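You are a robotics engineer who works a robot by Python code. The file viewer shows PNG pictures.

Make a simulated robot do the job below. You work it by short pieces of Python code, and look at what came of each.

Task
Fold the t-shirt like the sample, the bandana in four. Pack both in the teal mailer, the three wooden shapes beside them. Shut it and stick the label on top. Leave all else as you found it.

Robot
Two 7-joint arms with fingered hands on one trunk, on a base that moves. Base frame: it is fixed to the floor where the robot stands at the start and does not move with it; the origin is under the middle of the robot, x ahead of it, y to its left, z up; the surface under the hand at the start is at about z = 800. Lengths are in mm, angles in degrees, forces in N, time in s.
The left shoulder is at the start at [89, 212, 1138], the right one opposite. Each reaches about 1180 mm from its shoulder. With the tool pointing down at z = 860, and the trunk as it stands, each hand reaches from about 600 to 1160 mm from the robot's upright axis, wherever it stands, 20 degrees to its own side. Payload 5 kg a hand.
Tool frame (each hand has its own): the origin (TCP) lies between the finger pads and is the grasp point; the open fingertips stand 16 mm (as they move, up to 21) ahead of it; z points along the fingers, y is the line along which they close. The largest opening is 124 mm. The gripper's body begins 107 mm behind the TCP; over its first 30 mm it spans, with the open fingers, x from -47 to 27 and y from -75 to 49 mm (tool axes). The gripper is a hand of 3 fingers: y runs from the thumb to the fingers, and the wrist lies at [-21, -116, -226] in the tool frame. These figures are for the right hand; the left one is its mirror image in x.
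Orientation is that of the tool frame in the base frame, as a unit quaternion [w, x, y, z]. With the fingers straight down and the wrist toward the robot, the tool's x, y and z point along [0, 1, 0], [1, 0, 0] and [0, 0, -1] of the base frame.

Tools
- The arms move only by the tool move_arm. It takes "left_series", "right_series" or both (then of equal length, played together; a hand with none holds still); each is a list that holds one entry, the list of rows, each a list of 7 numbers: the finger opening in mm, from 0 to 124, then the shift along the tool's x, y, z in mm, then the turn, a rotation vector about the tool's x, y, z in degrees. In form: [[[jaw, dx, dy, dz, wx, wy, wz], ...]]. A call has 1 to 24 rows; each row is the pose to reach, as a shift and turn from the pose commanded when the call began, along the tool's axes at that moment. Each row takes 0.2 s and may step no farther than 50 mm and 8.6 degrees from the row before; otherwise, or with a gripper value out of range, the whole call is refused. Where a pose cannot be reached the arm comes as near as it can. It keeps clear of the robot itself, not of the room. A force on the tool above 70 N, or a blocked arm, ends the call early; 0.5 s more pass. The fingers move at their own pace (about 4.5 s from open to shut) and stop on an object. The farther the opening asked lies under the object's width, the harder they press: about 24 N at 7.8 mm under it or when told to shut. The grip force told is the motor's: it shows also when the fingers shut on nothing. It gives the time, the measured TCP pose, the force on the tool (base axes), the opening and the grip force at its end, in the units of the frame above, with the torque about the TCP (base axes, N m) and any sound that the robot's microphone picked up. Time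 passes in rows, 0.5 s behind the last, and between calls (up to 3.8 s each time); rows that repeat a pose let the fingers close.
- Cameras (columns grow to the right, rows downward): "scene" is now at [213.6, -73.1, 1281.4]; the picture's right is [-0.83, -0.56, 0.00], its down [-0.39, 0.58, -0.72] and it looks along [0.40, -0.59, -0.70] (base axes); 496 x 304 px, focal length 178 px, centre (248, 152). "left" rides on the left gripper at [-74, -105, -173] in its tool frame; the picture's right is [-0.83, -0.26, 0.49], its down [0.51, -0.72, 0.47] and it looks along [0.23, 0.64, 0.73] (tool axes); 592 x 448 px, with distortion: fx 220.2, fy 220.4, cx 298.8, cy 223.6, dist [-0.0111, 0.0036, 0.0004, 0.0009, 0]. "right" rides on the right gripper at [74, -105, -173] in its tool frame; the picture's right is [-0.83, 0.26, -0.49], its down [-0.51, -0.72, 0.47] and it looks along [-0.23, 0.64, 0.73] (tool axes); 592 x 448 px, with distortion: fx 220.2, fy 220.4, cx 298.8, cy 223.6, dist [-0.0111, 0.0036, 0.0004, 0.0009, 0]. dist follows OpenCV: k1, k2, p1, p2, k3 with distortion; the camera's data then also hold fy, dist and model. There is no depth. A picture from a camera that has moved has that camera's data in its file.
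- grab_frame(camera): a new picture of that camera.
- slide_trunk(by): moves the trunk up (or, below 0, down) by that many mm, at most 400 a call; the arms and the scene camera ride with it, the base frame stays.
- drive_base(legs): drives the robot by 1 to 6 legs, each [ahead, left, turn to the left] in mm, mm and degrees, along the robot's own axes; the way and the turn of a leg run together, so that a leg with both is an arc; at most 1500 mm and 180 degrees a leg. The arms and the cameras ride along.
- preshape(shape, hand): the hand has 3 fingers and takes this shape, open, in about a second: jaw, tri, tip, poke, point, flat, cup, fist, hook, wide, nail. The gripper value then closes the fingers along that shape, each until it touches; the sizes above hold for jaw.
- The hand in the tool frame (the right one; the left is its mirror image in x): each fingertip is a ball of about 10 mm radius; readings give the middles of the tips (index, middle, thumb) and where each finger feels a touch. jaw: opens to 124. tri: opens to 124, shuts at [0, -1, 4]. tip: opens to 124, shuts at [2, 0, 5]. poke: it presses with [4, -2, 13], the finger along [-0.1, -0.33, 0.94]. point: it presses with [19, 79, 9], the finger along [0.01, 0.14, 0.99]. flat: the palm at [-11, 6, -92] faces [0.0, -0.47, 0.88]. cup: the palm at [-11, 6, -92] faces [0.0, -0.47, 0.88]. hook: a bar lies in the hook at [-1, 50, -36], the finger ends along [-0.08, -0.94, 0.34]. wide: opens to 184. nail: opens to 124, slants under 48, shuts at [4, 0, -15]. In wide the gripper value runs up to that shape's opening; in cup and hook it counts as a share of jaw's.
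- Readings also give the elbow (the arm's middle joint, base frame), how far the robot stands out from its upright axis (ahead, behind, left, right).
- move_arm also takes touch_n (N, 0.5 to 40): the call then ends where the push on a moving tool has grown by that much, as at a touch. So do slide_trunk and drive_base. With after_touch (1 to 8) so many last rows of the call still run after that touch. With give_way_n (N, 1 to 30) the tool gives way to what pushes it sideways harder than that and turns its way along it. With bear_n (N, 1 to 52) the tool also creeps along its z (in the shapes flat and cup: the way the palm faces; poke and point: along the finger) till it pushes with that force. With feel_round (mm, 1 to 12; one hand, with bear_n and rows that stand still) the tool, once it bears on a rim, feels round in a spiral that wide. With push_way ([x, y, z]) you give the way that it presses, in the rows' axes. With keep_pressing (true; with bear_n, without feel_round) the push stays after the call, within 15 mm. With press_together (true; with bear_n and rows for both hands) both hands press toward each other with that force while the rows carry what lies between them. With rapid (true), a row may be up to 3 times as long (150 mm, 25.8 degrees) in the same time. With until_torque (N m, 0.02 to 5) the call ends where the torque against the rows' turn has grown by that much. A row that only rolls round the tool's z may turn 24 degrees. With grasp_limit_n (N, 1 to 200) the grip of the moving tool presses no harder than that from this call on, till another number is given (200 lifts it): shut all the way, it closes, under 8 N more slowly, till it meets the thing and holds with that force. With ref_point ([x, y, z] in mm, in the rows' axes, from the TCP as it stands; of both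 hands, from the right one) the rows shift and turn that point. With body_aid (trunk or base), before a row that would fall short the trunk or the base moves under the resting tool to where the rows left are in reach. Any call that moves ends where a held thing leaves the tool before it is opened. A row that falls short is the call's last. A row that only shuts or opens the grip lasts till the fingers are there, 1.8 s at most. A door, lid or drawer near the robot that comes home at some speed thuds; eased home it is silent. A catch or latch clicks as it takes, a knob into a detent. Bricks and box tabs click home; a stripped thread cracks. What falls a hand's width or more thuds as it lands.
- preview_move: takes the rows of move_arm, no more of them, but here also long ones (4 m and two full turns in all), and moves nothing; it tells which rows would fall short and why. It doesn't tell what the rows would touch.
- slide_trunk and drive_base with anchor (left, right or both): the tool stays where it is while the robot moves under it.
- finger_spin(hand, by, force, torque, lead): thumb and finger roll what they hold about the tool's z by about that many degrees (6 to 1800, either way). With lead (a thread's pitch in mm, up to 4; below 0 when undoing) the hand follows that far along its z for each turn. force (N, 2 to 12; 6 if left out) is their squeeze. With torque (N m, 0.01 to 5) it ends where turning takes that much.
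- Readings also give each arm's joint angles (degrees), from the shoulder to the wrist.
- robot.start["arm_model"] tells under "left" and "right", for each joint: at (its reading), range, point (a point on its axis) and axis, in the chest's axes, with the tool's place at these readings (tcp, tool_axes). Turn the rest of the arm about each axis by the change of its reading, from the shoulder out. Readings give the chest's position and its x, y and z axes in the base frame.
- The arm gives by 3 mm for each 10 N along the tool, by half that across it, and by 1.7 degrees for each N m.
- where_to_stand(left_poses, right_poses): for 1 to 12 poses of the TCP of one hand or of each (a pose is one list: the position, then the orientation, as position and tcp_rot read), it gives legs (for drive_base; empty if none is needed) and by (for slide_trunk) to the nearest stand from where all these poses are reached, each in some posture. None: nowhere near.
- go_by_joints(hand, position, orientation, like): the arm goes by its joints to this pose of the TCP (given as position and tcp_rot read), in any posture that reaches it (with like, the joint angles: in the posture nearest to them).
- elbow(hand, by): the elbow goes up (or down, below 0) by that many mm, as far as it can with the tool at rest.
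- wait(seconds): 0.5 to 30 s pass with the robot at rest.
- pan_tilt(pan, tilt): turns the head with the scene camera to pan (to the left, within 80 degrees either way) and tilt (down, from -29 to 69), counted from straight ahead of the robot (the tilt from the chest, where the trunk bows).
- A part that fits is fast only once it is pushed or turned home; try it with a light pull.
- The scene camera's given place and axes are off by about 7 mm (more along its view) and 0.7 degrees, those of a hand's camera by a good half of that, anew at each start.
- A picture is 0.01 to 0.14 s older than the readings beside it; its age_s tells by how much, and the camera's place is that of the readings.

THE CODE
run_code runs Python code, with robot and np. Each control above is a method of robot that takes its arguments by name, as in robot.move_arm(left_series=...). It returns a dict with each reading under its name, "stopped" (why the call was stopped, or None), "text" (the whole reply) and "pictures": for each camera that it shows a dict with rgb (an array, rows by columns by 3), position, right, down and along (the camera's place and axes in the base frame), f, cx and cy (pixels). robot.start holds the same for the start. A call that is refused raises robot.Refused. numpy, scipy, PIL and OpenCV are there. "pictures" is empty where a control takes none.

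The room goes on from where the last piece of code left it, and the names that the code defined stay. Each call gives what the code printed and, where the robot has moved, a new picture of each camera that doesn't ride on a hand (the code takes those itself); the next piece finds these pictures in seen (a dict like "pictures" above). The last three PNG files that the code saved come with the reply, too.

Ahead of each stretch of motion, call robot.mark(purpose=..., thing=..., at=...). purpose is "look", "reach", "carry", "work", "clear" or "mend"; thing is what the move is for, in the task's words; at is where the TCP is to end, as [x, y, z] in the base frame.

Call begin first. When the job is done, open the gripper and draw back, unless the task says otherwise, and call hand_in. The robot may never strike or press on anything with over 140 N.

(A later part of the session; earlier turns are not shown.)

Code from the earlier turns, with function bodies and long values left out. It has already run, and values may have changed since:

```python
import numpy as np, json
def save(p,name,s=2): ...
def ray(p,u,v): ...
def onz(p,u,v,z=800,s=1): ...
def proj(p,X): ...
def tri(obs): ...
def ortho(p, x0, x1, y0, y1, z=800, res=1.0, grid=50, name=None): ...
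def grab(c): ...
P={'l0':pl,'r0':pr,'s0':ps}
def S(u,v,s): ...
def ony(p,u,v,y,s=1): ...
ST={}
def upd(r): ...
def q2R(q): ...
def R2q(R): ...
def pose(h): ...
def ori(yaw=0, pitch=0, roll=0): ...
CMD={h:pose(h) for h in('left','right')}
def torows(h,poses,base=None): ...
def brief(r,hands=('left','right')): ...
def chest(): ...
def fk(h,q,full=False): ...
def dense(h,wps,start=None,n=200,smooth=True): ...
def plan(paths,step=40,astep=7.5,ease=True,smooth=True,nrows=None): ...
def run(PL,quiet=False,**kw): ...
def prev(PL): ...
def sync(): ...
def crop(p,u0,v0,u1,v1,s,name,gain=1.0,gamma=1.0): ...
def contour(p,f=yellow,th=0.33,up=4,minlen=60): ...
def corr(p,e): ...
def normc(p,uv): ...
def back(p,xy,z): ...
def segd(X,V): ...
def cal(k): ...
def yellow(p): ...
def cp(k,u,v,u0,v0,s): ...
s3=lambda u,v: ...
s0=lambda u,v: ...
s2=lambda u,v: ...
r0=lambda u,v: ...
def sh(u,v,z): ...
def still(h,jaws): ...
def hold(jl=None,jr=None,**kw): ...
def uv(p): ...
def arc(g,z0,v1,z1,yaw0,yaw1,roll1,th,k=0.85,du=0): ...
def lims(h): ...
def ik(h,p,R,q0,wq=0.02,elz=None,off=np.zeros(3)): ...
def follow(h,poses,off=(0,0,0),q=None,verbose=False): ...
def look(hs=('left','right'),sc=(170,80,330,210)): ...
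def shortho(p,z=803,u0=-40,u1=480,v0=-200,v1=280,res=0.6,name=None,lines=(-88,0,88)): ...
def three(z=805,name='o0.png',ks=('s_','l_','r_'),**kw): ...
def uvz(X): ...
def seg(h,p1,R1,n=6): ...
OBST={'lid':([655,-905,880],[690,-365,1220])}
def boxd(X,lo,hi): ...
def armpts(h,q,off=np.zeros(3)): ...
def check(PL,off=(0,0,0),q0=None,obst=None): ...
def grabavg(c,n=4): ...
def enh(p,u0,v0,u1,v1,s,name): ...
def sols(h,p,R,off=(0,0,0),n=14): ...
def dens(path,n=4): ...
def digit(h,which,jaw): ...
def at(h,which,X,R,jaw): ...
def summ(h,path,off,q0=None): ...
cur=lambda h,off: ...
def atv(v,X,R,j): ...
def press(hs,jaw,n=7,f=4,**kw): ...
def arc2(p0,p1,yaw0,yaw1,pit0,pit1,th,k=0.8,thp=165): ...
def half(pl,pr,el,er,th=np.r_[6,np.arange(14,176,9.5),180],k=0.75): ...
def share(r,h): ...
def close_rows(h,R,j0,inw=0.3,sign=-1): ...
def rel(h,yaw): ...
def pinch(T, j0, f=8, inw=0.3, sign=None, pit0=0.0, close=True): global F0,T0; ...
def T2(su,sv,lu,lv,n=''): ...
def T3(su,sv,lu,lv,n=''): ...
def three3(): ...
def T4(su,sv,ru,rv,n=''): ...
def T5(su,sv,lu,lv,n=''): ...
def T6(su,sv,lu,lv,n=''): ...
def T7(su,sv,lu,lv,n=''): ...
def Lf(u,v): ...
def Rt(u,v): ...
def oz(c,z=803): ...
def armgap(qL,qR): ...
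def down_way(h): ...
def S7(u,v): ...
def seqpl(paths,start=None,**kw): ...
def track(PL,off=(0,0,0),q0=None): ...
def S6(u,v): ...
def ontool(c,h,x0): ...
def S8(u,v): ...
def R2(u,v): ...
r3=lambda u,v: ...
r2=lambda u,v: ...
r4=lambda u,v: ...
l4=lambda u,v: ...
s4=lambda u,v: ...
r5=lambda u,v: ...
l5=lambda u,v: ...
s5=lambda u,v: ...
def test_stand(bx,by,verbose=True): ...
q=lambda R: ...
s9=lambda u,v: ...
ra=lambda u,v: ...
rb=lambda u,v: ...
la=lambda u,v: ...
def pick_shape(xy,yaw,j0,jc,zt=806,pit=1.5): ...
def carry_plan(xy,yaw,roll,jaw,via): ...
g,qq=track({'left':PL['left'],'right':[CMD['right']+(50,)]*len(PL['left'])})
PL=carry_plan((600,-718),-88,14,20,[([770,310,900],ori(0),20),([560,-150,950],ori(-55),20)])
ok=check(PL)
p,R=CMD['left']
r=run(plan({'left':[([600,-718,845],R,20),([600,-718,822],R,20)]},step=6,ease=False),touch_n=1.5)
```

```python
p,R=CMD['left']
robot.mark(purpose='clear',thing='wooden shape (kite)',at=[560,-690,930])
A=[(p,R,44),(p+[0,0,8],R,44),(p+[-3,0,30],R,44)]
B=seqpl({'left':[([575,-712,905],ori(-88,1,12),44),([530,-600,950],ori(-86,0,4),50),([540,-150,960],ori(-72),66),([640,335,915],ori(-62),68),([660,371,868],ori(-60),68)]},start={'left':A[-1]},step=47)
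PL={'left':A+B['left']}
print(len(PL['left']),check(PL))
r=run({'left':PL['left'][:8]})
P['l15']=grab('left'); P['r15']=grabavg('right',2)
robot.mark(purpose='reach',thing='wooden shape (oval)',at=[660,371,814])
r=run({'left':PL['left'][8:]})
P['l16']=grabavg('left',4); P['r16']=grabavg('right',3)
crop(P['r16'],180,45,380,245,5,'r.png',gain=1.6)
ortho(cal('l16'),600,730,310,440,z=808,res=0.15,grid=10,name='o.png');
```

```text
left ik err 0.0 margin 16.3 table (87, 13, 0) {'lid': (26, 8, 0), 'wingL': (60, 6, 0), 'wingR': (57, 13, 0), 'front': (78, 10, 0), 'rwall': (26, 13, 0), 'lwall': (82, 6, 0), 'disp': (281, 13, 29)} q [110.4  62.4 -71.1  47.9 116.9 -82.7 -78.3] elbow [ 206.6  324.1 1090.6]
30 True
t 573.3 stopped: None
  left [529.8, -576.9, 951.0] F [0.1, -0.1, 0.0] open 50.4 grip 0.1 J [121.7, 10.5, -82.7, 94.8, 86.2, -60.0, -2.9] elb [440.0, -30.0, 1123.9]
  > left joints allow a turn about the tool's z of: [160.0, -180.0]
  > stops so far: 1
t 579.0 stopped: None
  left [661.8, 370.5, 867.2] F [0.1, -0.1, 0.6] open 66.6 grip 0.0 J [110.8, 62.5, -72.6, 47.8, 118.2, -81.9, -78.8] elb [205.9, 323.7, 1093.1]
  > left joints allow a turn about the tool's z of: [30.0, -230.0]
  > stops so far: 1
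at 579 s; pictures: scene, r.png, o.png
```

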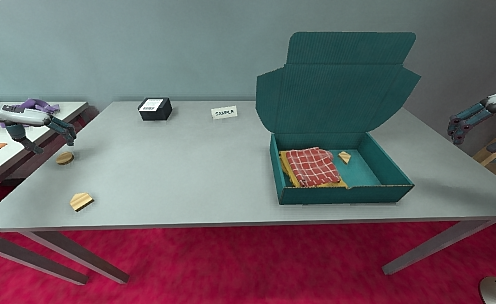

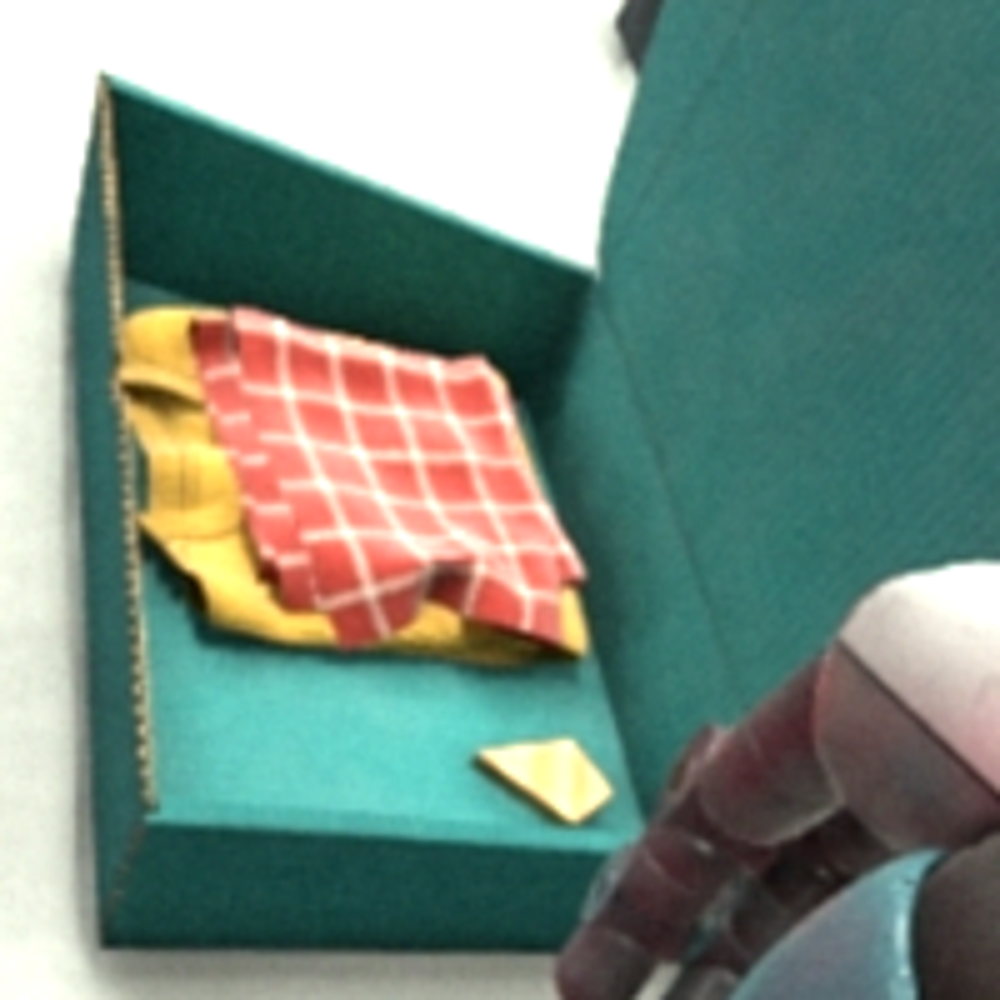

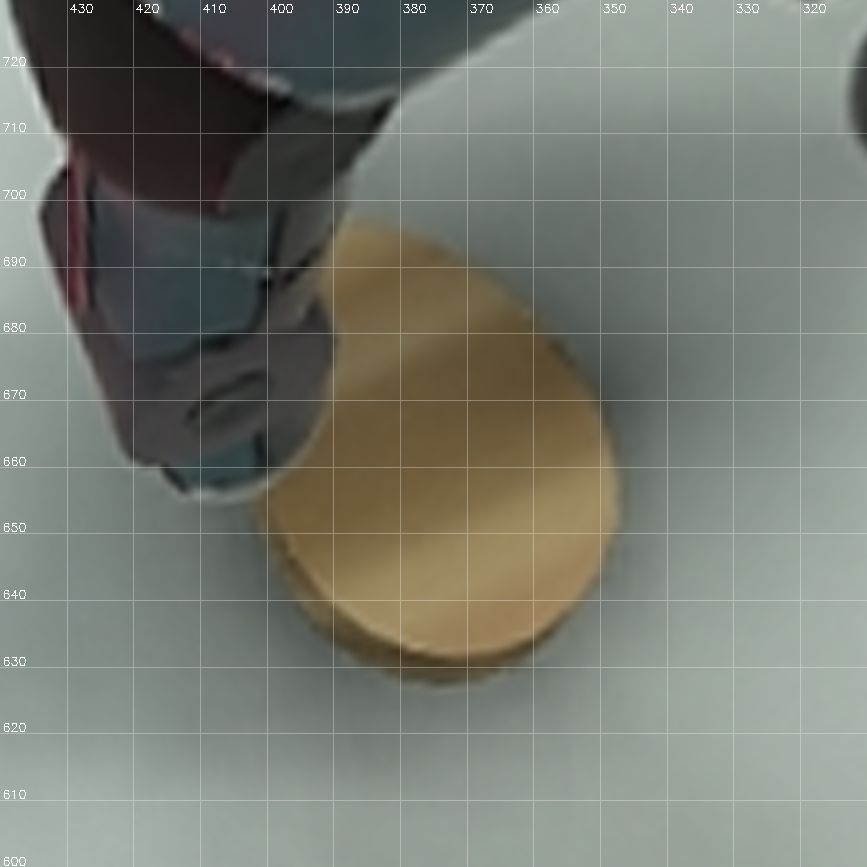

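```python
def pick_shape(xy,yaw,j0,jc,pit=1.5,lim=7):
    sync(); R=ori(yaw,pit,0)
    r=run(plan({'left':[([xy[0],xy[1],836],R,j0),([xy[0],xy[1],819],R,j0)]},step=15),quiet=True)
    p=np.array([xy[0],xy[1],819.])
    r=run({'left':[(p,R,j0)]*5},bear_n=3.5)
    p=pose('left')[0]
    r=run({'left':[(p,R,j) for j in np.r_[np.linspace(j0,jc,6)[1:],[jc]*4]]},grasp_limit_n=lim,bear_n=3.5)
    print(r.get('left_touch'),r['left_fingertips'],r['left_torque'])
    return r
r=pick_shape((659.5,373.8),-62,67,36)
P['l17']=grabavg('left',2); crop(P['l17'],230,180,390,350,5,'l.png',gain=1.4)
```

```text
t 581.6 stopped: None
  left [658.8, 373.3, 812.9] F [0.0, -0.1, 4.3] open 66.6 grip 0.1 J [106.1, 60.2, -70.8, 43.0, 119.5, -81.9, -85.1] elb [218.2, 314.0, 1069.1]
  > left_touch: [-, -, [-5.4, -50.3, 14.4]]
  > left joints allow a turn about the tool's z of: [20.0, -230.0]
  > stops so far: 1
t 584.2 stopped: None
  left [658.6, 374.3, 813.5] F [-0.7, 0.6, 3.2] open 45.1 grip 7.2 J [105.9, 60.5, -70.5, 43.5, 119.3, -81.5, -85.1] elb [215.8, 314.9, 1068.8]
  > left_touch: [[-7.0, 25.0, 6.2], [13.5, 23.7, 5.6], [-1.8, -28.2, 8.6]]
  > left joints allow a turn about the tool's z of: [20.0, -230.0]
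  > stops so far: 1
[[-7.0, 25.0, 6.2], [13.5, 23.7, 5.6], [-1.8, -28.2, 8.6]] [[-8.7, 33.0, 4.9], [14.7, 33.0, 5.0], [0.3, -32.8, 4.3]] [0.08, 0.07, 0.02]
at 584 s; pictures: scene, l.png
```

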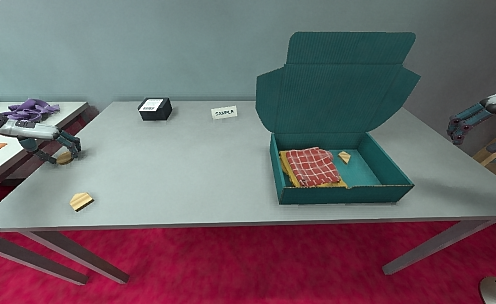

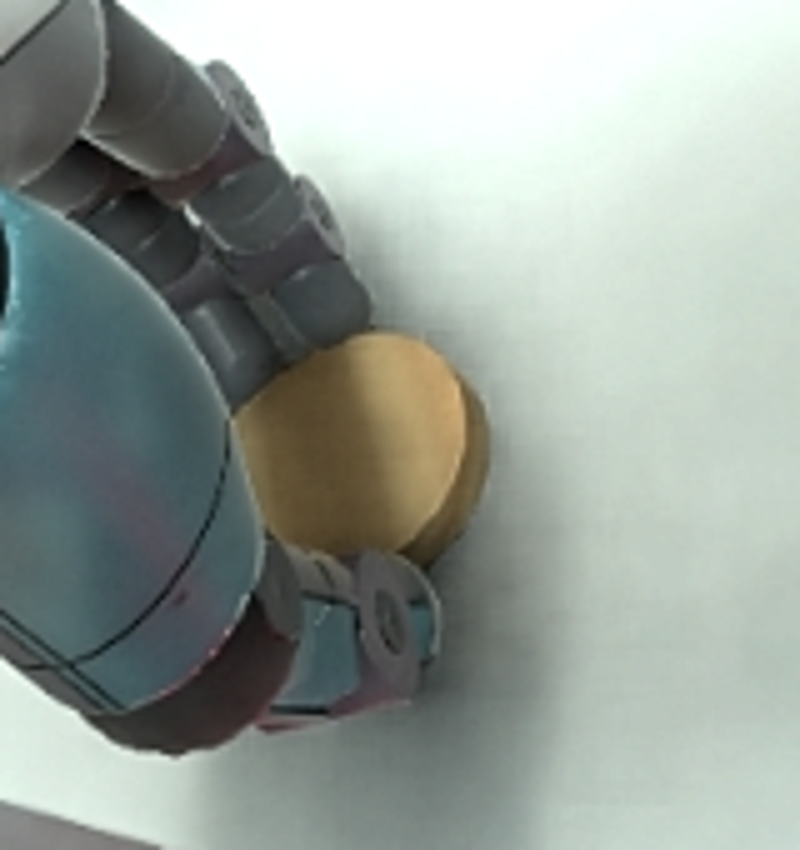

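```python
k=lambda u,v: oz(cp('r16',u,v,180,45,5),811)
print([k(*a) for a in [(475,757),(570,738),(613,792),(575,822)]])
CMD['left']=pose('left')
PL=carry_plan((522,-720),-88,4,36,[([625,315,900],ori(-64),36),([535,-150,950],ori(-75),36)])
ok=check(PL); print(len(PL['left']))
if ok:
    robot.mark(purpose='carry',thing='wooden shape (oval)',at=[522,-720,820])
    r=run({'left':PL['left'][:7]})
    print(r.get('left_touch'))
    if not r['stopped'] and r['left_opening']>40:
        r=run({'left':PL['left'][7:]})
        print(r.get('left_touch'))
P['l18']=grabavg('left',3); save(P['l18'],'l.png')
ortho(cal('l18'),390,680,-820,-600,z=810,res=0.3,grid=20,name='o.png');
```

```text
[array([ 571.5, -703.2,  811. ]), array([ 628.3, -686.7,  811. ]), array([ 644.3, -717. ,  811. ]), array([ 616.4, -735.6,  811. ])]
left ik err 0.0 margin 17.3 table (83, 13, 0) {'lid': (61, 8, 29), 'wingL': (81, 6, 29), 'wingR': (102, 13, 29), 'front': (94, 13, 29), 'rwall': (54, 13, 29), 'lwall': (114, 6, 29), 'disp': (277, 13, 0)} q [114.9  -5.7 -85.7  78.2  80.7 -54.5  -6.7] elbow [ 431.6 -165.1 1069.6]
30
t 586.2 stopped: None
  left [603.6, 250.6, 913.0] F [0.2, 0.0, -0.4] open 44.8 grip 7.0 J [109.0, 72.5, -70.2, 78.3, 117.3, -77.2, -63.9] elb [132.8, 360.9, 1105.1]
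  > left_touch: [[-8.1, 26.6, 6.4], [14.2, 24.8, 6.2], [-0.4, -24.2, 5.2]]
  > left joints allow a turn about the tool's z of: [110.0, -220.0]
  > stops so far: 1
[[-8.1, 26.6, 6.4], [14.2, 24.8, 6.2], [-0.4, -24.2, 5.2]]
t 591.3 stopped: None
  left [521.4, -720.4, 867.0] F [0.0, -0.2, -0.1] open 44.8 grip 7.0 J [117.6, -5.5, -88.7, 78.5, 83.3, -51.8, -6.0] elb [434.7, -163.9, 1088.9]
  > left_touch: [[-7.6, 26.5, 5.5], [14.3, 24.8, 6.2], [0.2, -23.6, 4.0]]
  > left joints allow a turn about the tool's z of: [60.0, -110.0]
  > stops so far: 1
[[-7.6, 26.5, 5.5], [14.3, 24.8, 6.2], [0.2, -23.6, 4.0]]
at 591 s; pictures: scene, l.png, o.png
```

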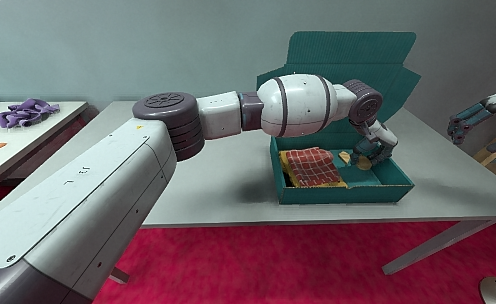

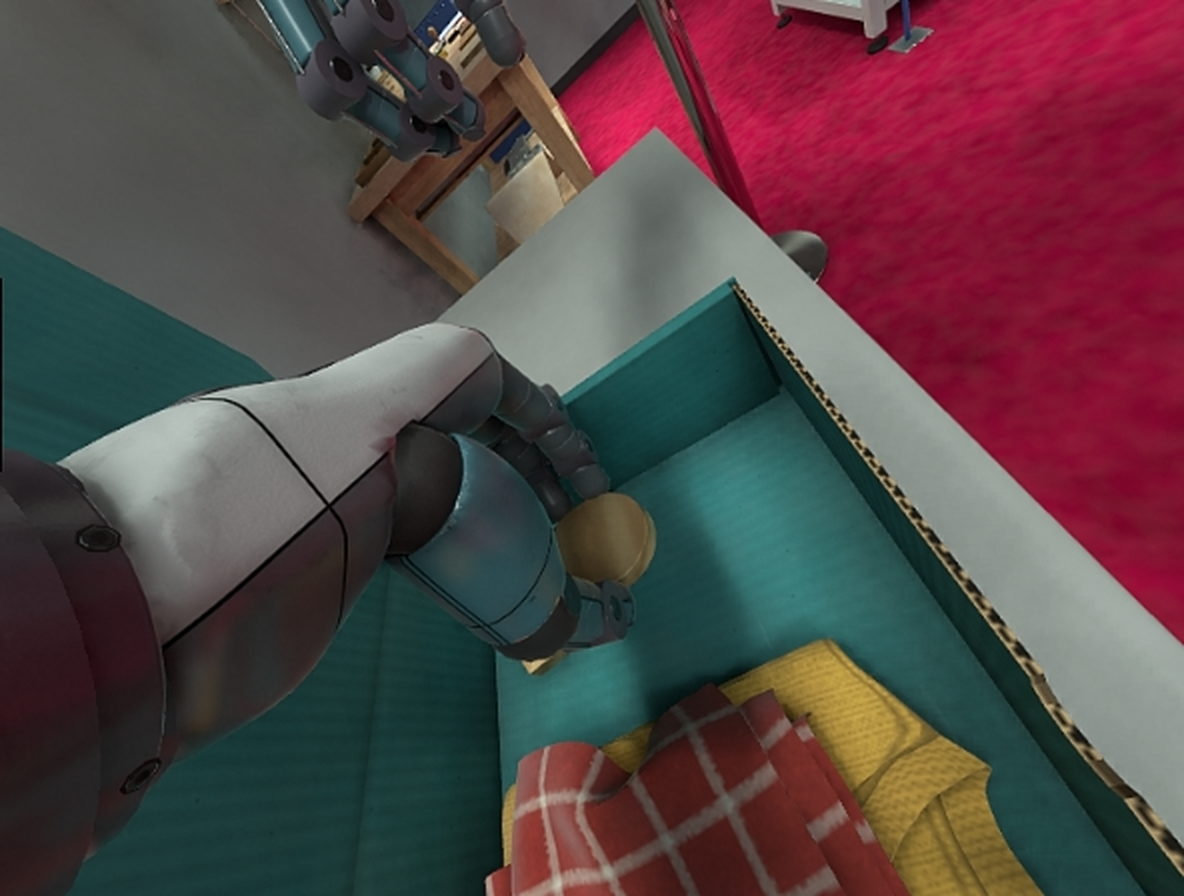

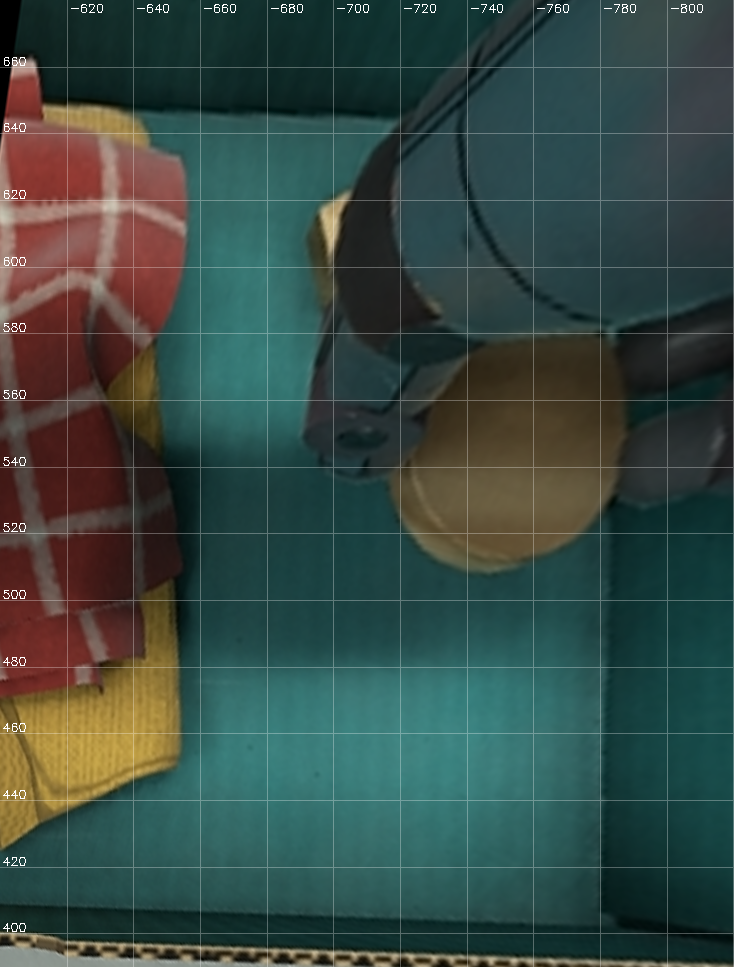

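```python
CMD['left']=pose('left'); R=ori(-90,1.5,2)
r=run(plan({'left':[([517,-713,840],R,36),([517,-713,826],R,36)]},step=14),quiet=True)
r=run(plan({'left':[([517,-713,810],R,36)]},step=4,ease=False),touch_n=1.5)
p=pose('left')[0]; CMD['left']=(p,R)
robot.mark(purpose='clear',thing='wooden shape (oval)',at=[510,-690,930])
A=[(p,R,56),(p+[0,0,8],R,56),(p+[0,2,30],R,56)]
B=seqpl({'left':[([515,-705,905],R,56),([500,-600,950],ori(-84),58),([470,-150,955],ori(-58),62),([461,175,910],ori(-41),62),([463,199,868],ori(-40),62)]},start={'left':A[-1]},step=47)
PL={'left':A+B['left']}
print(len(PL['left']),check(PL))
r=run({'left':PL['left'][:7]})
robot.mark(purpose='reach',thing='wooden shape (pentagon)',at=[463,199,814])
r=run({'left':PL['left'][7:]})
P['l19']=grabavg('left',4); P['r19']=grabavg('right',3)
crop(P['r19'],180,45,380,245,5,'r.png',gain=1.4)
ortho(cal('l19'),400,530,135,265,z=808,res=0.15,grid=10,name='o.png');
```

```text
t 594.2 stopped: stopped in row 5 (left hand): the force on the tool changed by as much as was asked; the commanded pose now lies on the row's line, as far along as the tool got
  left [517.5, -712.8, 816.6] F [0.2, -0.3, 0.5] open 45.6 grip 6.8 J [113.5, -5.0, -89.7, 77.1, 84.5, -50.6, -10.8] elb [429.9, -159.9, 1055.0]
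  > left_touch: [[-7.4, 26.2, 5.8], [14.4, 24.5, 6.2], [-0.8, -23.1, 4.1]]
  > left joints allow a turn about the tool's z of: [60.0, -120.0]
  > stops so far: 1
  > stopped in row 5 (left hand): the force on the tool changed by as much as was asked; the commanded pose now lies on the row's line, as far along as the tool got
left ik err 0.0 margin 15.8 table (82, 13, 0) {'lid': (53, 8, 0), 'wingL': (75, 6, 2), 'wingR': (107, 13, 0), 'front': (73, 10, 0), 'rwall': (29, 13, 0), 'lwall': (77, 6, 0), 'disp': (420, 13, 25)} q [114.6  94.2 -87.1 112.9 105.1 -50.5 -28.6] elbow [ -40.5  392.7 1139.2]
26 True
t 597.6 stopped: None
  left [502.1, -614.5, 948.2] F [0.0, -0.1, 0.1] open 57.7 grip 0.1 J [122.3, 6.9, -84.4, 93.3, 88.1, -58.2, 1.2] elb [442.1, -59.9, 1131.1]
  > left joints allow a turn about the tool's z of: [130.0, -170.0]
  > stops so far: 1
t 601.8 stopped: None
  left [461.6, 199.8, 867.4] F [0.0, -0.3, 0.0] open 60.5 grip 0.2 J [112.4, 94.4, -85.2, 112.9, 105.5, -50.1, -28.8] elb [-42.3, 392.8, 1140.9]
  > left joints allow a turn about the tool's z of: [160.0, -170.0]
  > stops so far: 1
at 602 s; pictures: scene, r.png, o.png
```

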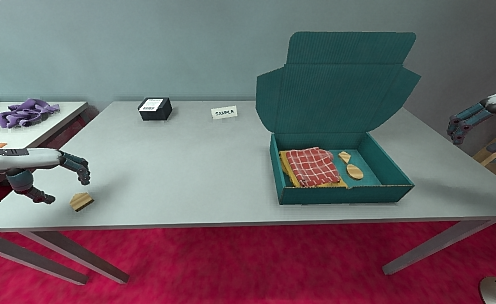

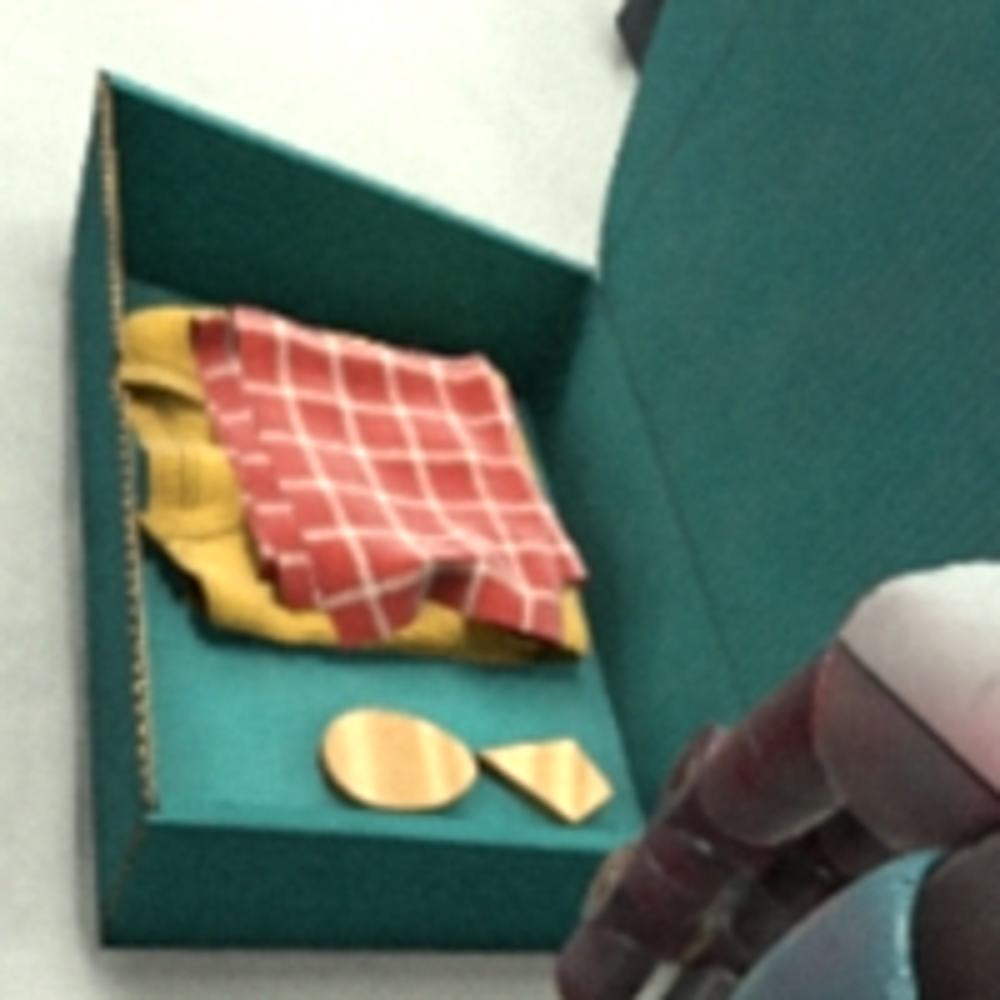

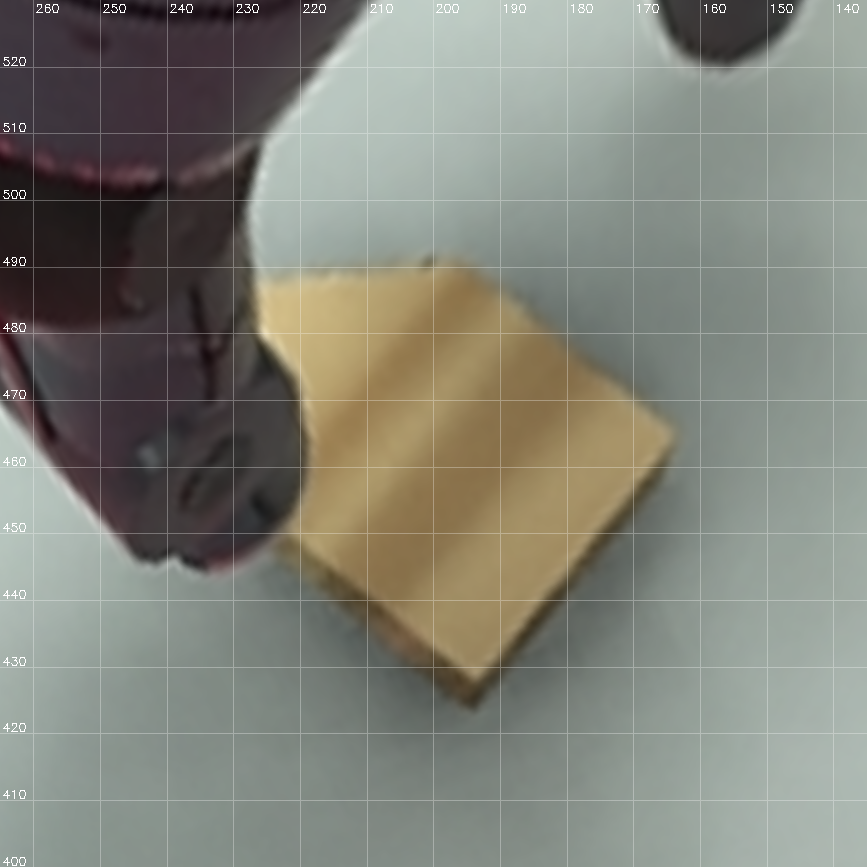

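```python
r=pick_shape((459.8,195.4),-39,64,34)
if r['left_opening']>39 and r['left_grip_force']>5:
    CMD['left']=pose('left')
    PL=carry_plan((447,-714),-90,-2,34,[([462,140,905],ori(-42),34),([465,-200,950],ori(-65),34)])
    ok=check(PL); print(len(PL['left']))
    if ok:
        robot.mark(purpose='carry',thing='wooden shape (pentagon)',at=[445,-714,818])
        r=run({'left':PL['left'][:6]})
        print(r.get('left_touch'))
        if not r['stopped'] and r['left_opening']>38:
            r=run({'left':PL['left'][6:]})
            print(r.get('left_touch'))
P['l20']=grabavg('left',3); save(P['l20'],'l.png')
ortho(cal('l20'),380,680,-820,-600,z=808,res=0.3,grid=20,name='o.png');
```

```text
t 605.3 stopped: None
  left [459.4, 194.8, 813.7] F [0.4, -0.3, 3.0] open 62.7 grip 0.0 J [107.8, 94.1, -87.9, 113.2, 103.8, -41.8, -30.0] elb [-40.1, 392.9, 1138.0]
  > left_touch: [-, -, [-4.8, -48.0, 15.5]]
  > left joints allow a turn about the tool's z of: [160.0, -170.0]
  > stops so far: 1
t 607.9 stopped: None
  left [459.8, 194.9, 813.6] F [0.1, 0.2, 5.3] open 45.9 grip 6.9 J [107.6, 94.0, -87.8, 112.9, 104.5, -41.8, -30.5] elb [-38.9, 392.9, 1138.0]
  > left_touch: [[-8.8, 25.3, 6.2], [14.9, 24.2, 5.9], [-1.9, -28.1, 8.3]]
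  > left joints allow a turn about the tool's z of: [160.0, -170.0]
  > stops so far: 1
[[-8.8, 25.3, 6.2], [14.9, 24.2, 5.9], [-1.9, -28.1, 8.3]] [[-9.0, 31.9, 4.7], [15.0, 33.3, 5.1], [-0.5, -32.0, 3.4]] [0.1, 0.11, 0.0]
left ik err 0.0 margin 16.1 table (83, 13, 0) {'lid': (97, 6, 25), 'wingL': (111, 6, 25), 'wingR': (165, 13, 25), 'front': (49, 13, 25), 'rwall': (58, 13, 25), 'lwall': (114, 6, 25), 'disp': (419, 13, 0)} q [115.3  -4.  -87.3  86.1  84.2 -54.3  -1. ] elbow [ 433.8 -151.6 1071. ]
26
t 609.7 stopped: None
  left [462.6, 112.9, 912.9] F [0.3, 0.3, -0.7] open 45.4 grip 6.8 J [110.9, 90.4, -77.2, 120.1, 101.1, -54.6, -18.5] elb [-9.0, 392.0, 1138.1]
  > left_touch: [[-9.5, 24.0, 6.4], [15.4, 24.6, 6.5], [-0.5, -22.4, 4.6]]
  > left joints allow a turn about the tool's z of: [170.0, -160.0]
  > stops so far: 1
[[-9.5, 24.0, 6.4], [15.4, 24.6, 6.5], [-0.5, -22.4, 4.6]]
t 614.1 stopped: None
  left [447.8, -714.6, 866.1] F [0.2, -0.1, -0.4] open 45.4 grip 7.2 J [117.5, -3.9, -89.6, 86.1, 86.5, -51.5, -0.8] elb [436.0, -150.1, 1088.0]
  > left_touch: [[-8.8, 25.0, 6.3], [15.2, 25.6, 6.3], [-0.9, -23.1, 4.5]]
  > left joints allow a turn about the tool's z of: [80.0, -120.0]
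  > stops so far: 1
[[-8.8, 25.0, 6.3], [15.2, 25.6, 6.3], [-0.9, -23.1, 4.5]]
at 614 s; pictures: scene, l.png, o.png
```

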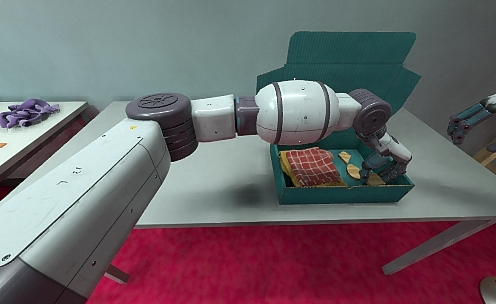

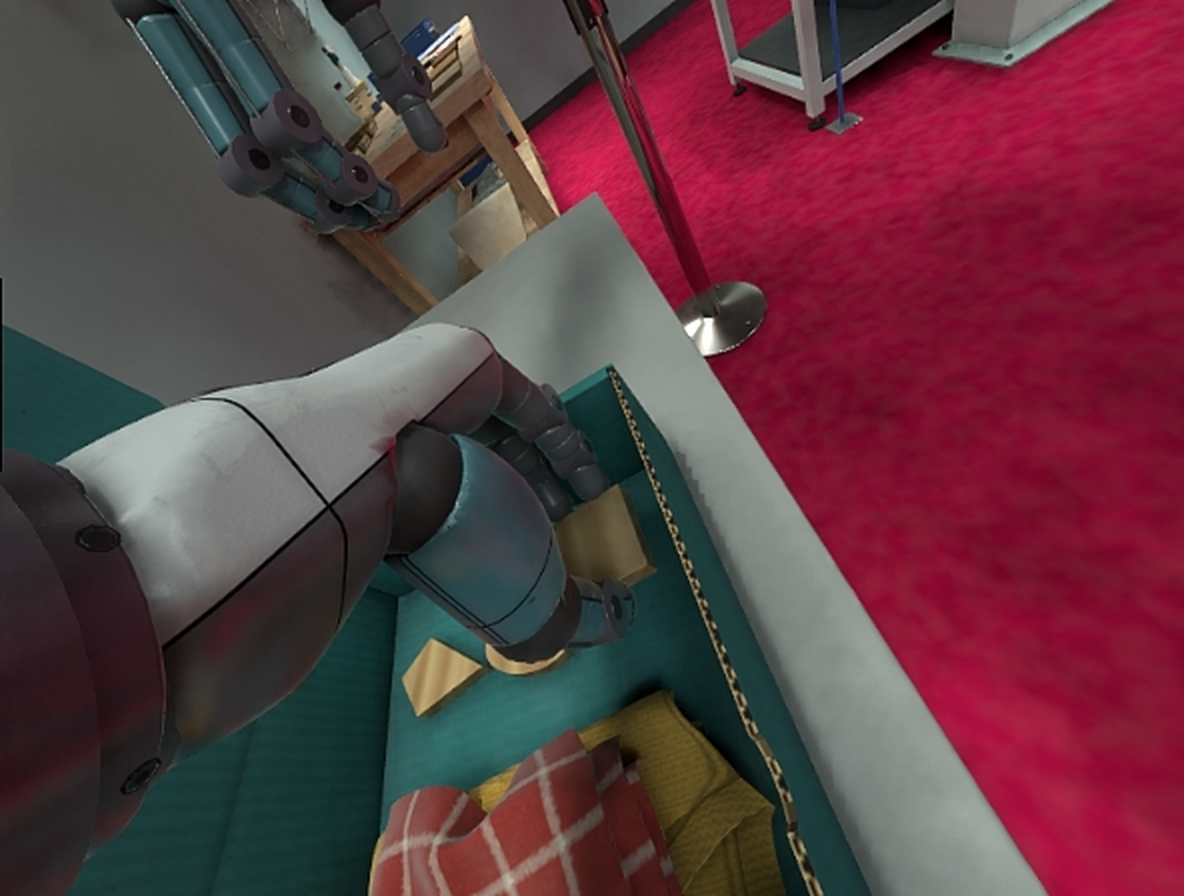

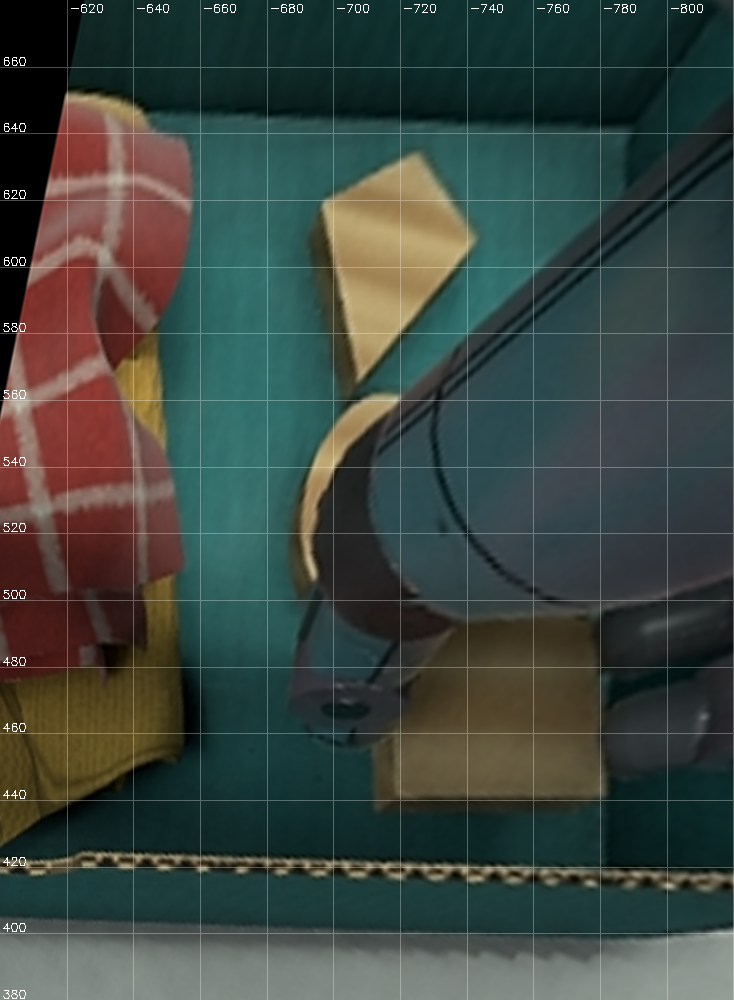

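```python
CMD['left']=pose('left'); R=ori(-91,1.5,-1)
r=run(plan({'left':[([446,-713,840],R,34),([446,-713,826],R,34)]},step=14),quiet=True)
r=run(plan({'left':[([446,-713,810],R,34)]},step=4,ease=False),touch_n=1.5)
p=pose('left')[0]; CMD['left']=(p,R)
robot.mark(purpose='clear',thing='wooden shape (pentagon)',at=[470,-560,975])
A=[(p,R,56),(p+[0,0,8],R,56),(p+[0,2,30],R,56)]
B=seqpl({'left':[([448,-705,905],R,56),([470,-560,975],ori(-75),56)]},start={'left':A[-1]},step=42)
PL={'left':A+B['left']}
print(len(PL['left']),check(PL))
r=run(PL,grasp_limit_n=200)
P['l21']=grabavg('left',4); P['r21']=grabavg('right',3); P['s21']=grabavg('scene',3)
crop(P['r21'],180,45,380,245,5,'r.png',gain=1.4); save(P['l21'],'l.png')
```

```text
t 616.2 stopped: stopped in row 2 (left hand): the force on the tool changed by as much as was asked; the commanded pose now lies on the row's line, as far along as the tool got
  left [445.6, -712.8, 827.7] F [-0.1, 0.3, 0.8] open 38.4 grip 7.0 J [115.4, -4.0, -92.0, 85.9, 84.2, -49.6, -1.7] elb [434.1, -151.0, 1069.0]
  > left_touch: [[-4.8, 25.8, 15.4], [10.8, 27.3, 15.5], [0.5, -17.9, 5.3]]
  > left joints allow a turn about the tool's z of: [70.0, -120.0]
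  > stops so far: 1
  > stopped in row 2 (left hand): the force on the tool changed by as much as was asked; the commanded pose now lies on the row's line, as far along as the tool got
left ik err 0.0 margin 19.0 table (93, 13, 0) {'lid': (97, 6, 4), 'wingL': (111, 6, 4), 'wingR': (169, 13, 0), 'front': (17, 13, 0), 'rwall': (33, 13, 0), 'lwall': (89, 6, 0), 'disp': (477, 3, 0)} q [127.3  13.9 -86.3 105.5  83.3 -58.1  19.2] elbow [ 434.    -1.3 1171.3]
10 True
t 619.7 stopped: None
  left [470.0, -560.5, 974.5] F [0.1, -0.2, -0.1] open 55.2 grip 0.0 J [127.3, 13.9, -86.6, 105.4, 83.3, -57.9, 19.2] elb [434.1, -1.9, 1173.0]
  > left joints allow a turn about the tool's z of: [180.0, -160.0]
  > stops so far: 1
at 620 s; pictures: scene, r.png, l.png
```

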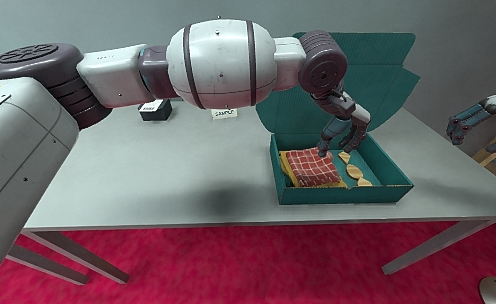

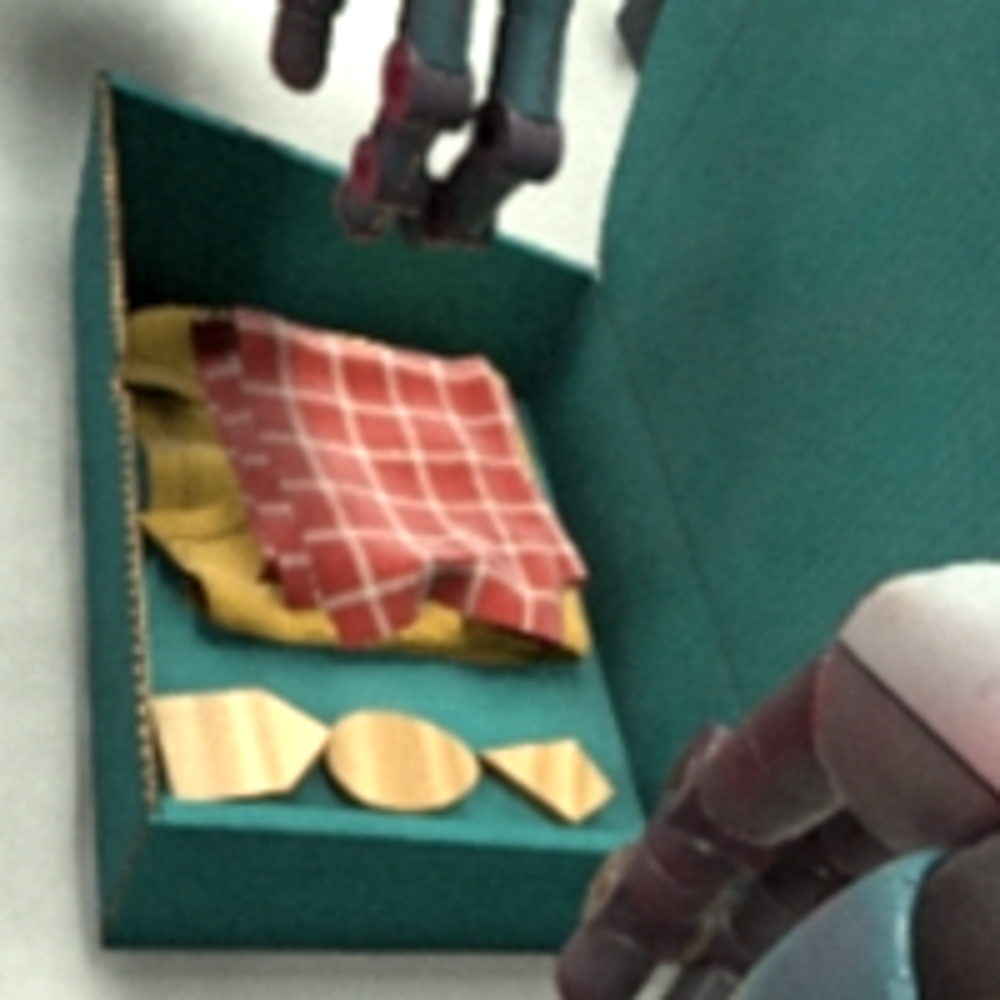

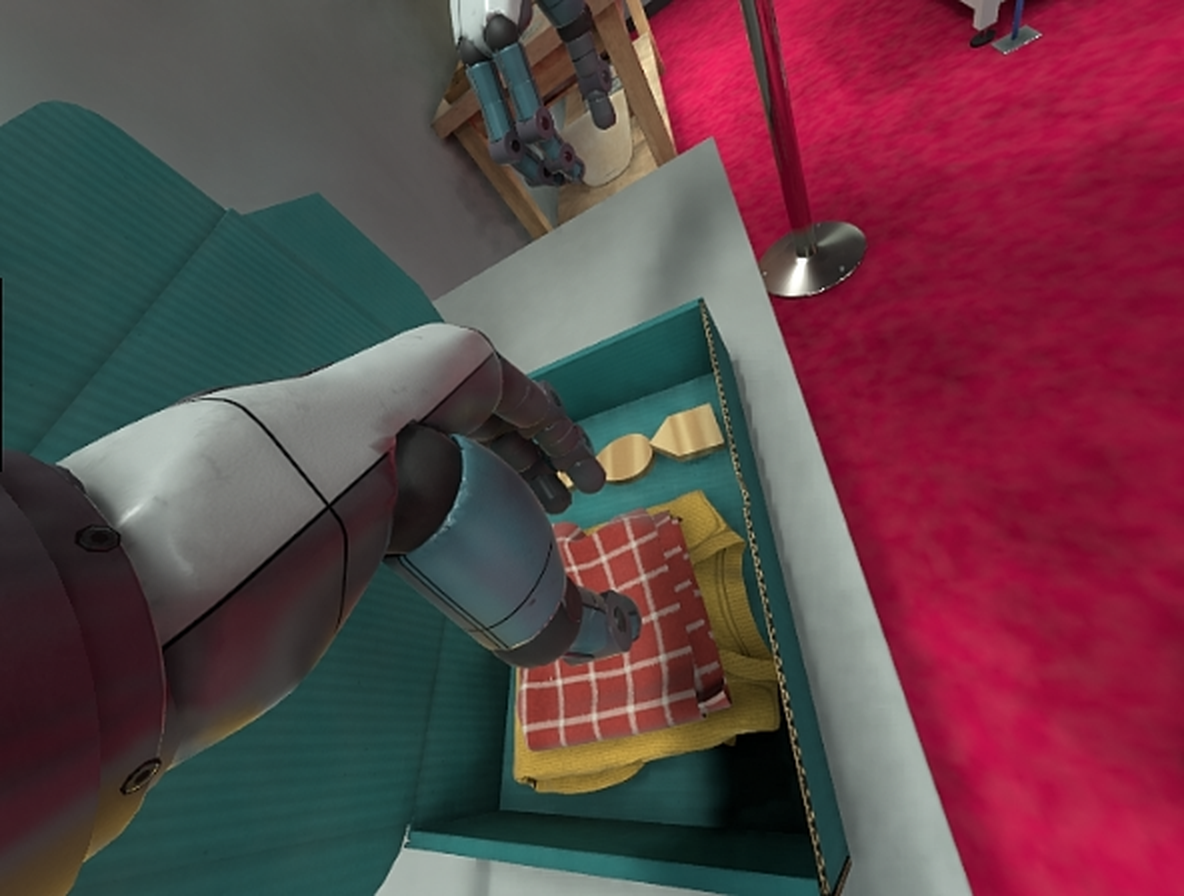

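```python
P['l21']=grabavg('left',8); P['r21']=grabavg('right',8)
ortho(cal('l21'),380,690,-820,-400,z=810,res=0.35,grid=20,name='o.png');
crop(P['l21'],270,185,385,275,10,'l.png',gain=1.1)
crop(P['r21'],200,170,320,220,10,'r.png',gain=1.1)
```

```text
at 620 s; pictures: o.png, l.png, r.png
```

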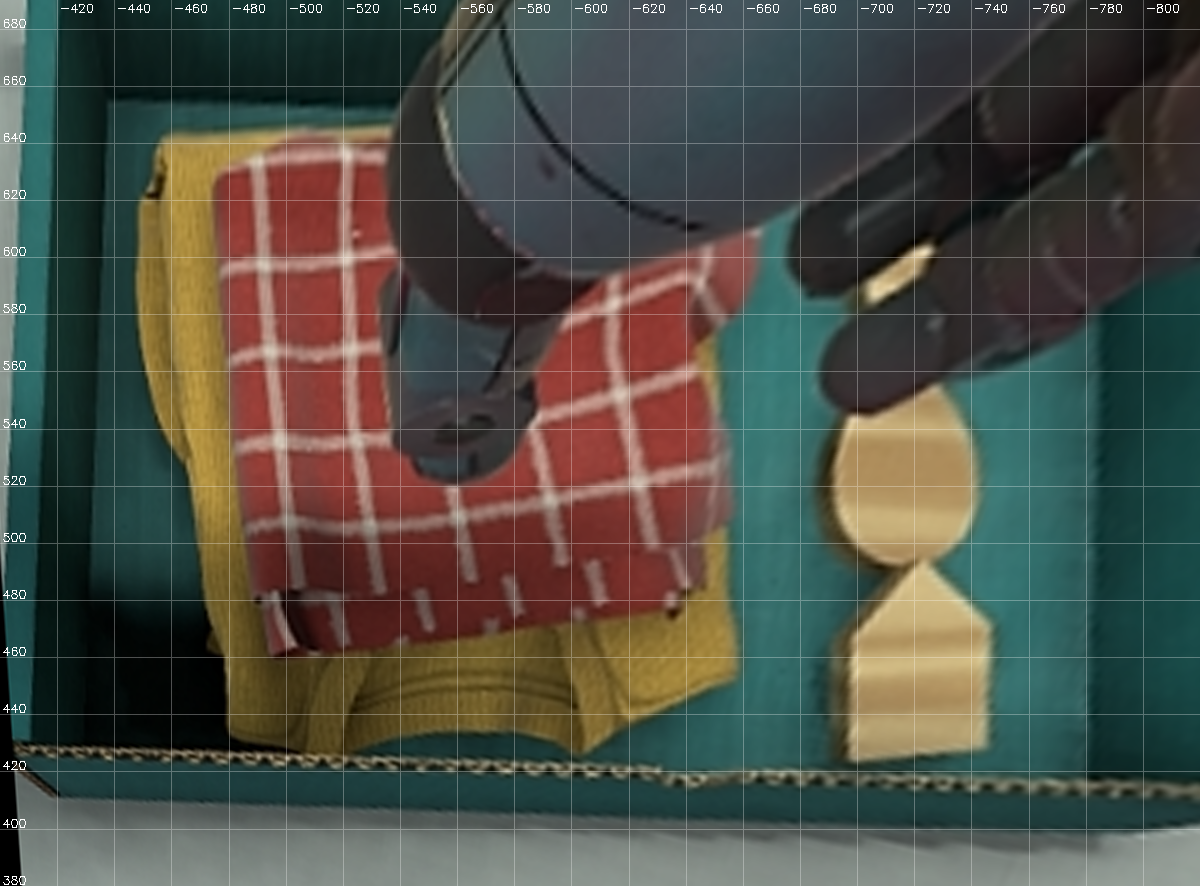

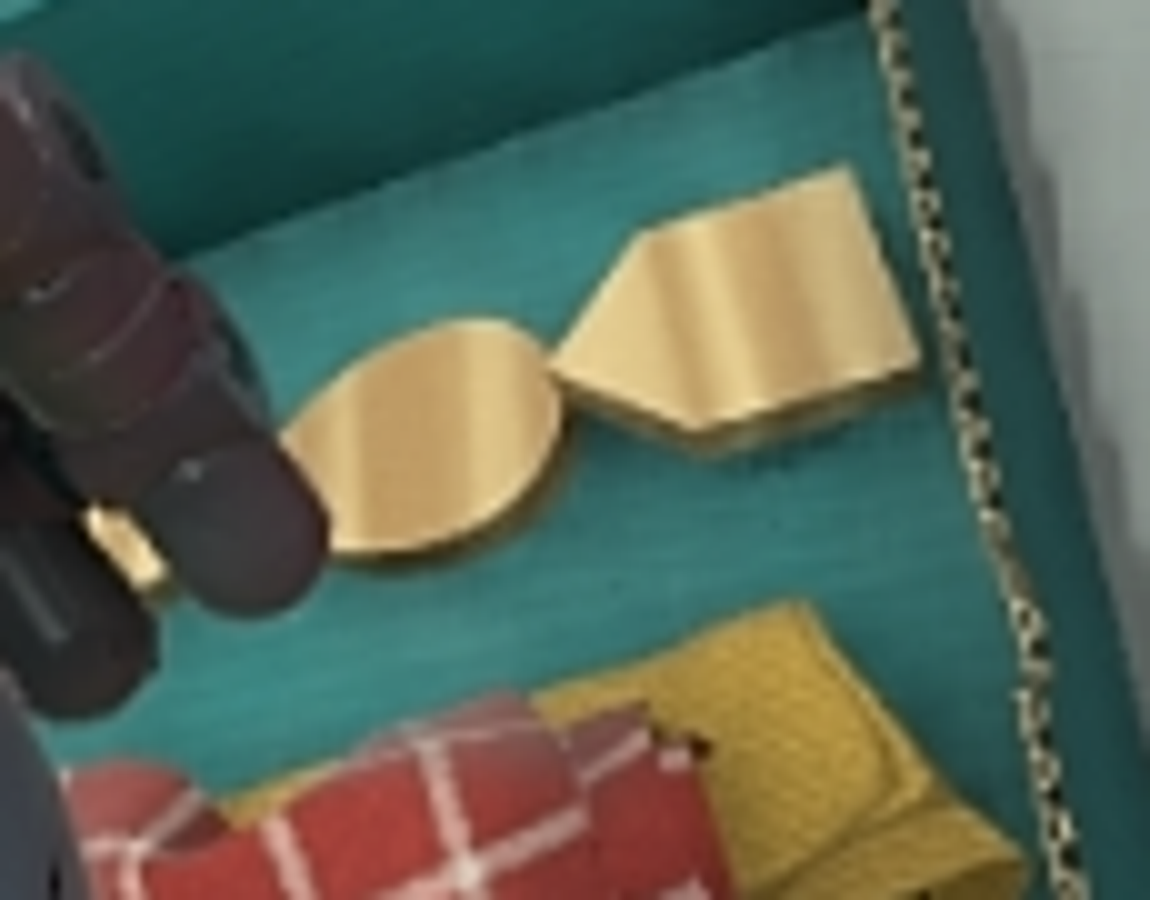

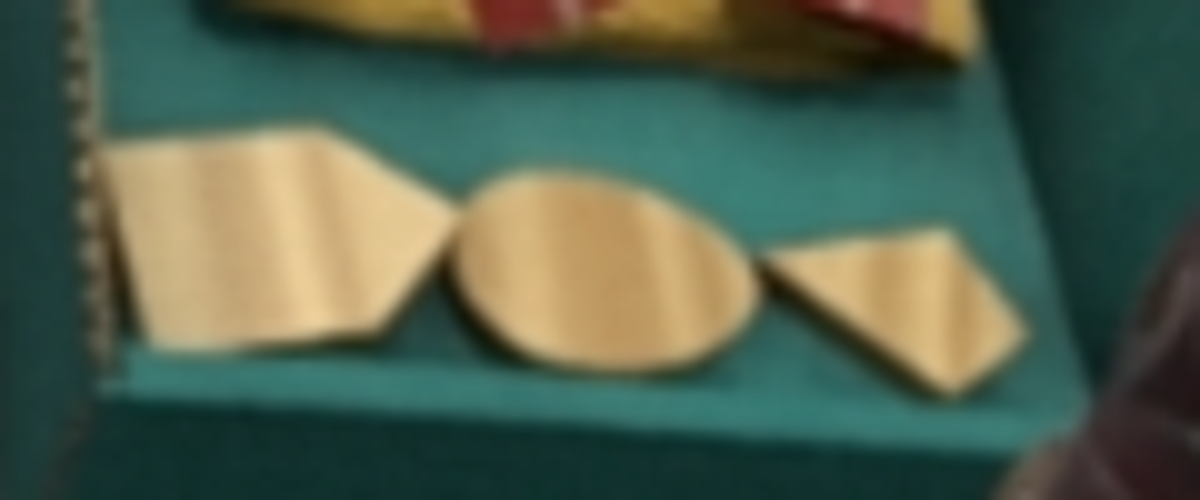

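```python
L=lambda u,v: cp('l21',u,v,270,185,10); Rr=lambda u,v: cp('r21',u,v,200,170,10)
for n,a,b in [('apex',(550,365),(462,213)),('shoulder L',(697,432),(322,126)),('shoulder R',(640,233),(378,330)),('base L',(921,364),(103,155)),('base R',(848,166),(145,348))]:
    print(n,tri([L(*a),Rr(*b)]))
L2=lambda u,v: cp('l20',u,v,0,0,2)
for n,a,b in [('kite A',(484,667),(765,255)),('kite D',(421,714),(945,228)),('kite C',(402,680),(1028,335)),('kite B',(434,637),(952,398))]:
    print(n,tri([L2(*a),Rr(*b)]))
```

```text
apex (array([ 490.9, -711. ,  828.3]), [3.7478108893155, 3.7478108893157507])
shoulder L (array([ 466.5, -689.4,  824.1]), [3.969646657932404, 3.969646657932248])
shoulder R (array([ 471. , -737.2,  823.6]), [3.8171477076224622, 3.8171477076224014])
base L (array([ 426.5, -694.4,  814.7]), [3.5041561936825683, 3.504156193682571])
base R (array([ 429.7, -739.7,  817.3]), [2.7763805318003367, 2.7763805318004993])
kite A (array([ 567.3, -705.1,  812.6]), [5.614483638112009, 5.614483638112006])
kite D (array([ 617.7, -694.8,  814.6]), [6.110080939885934, 6.110080939885853])
kite C (array([ 635.7, -722.3,  812.8]), [4.928074605284678, 4.928074605284998])
kite B (array([ 608. , -740.9,  812.2]), [5.233626674119796, 5.233626674119764])
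at 620 s; pictures: none, as the robot has not moved
```

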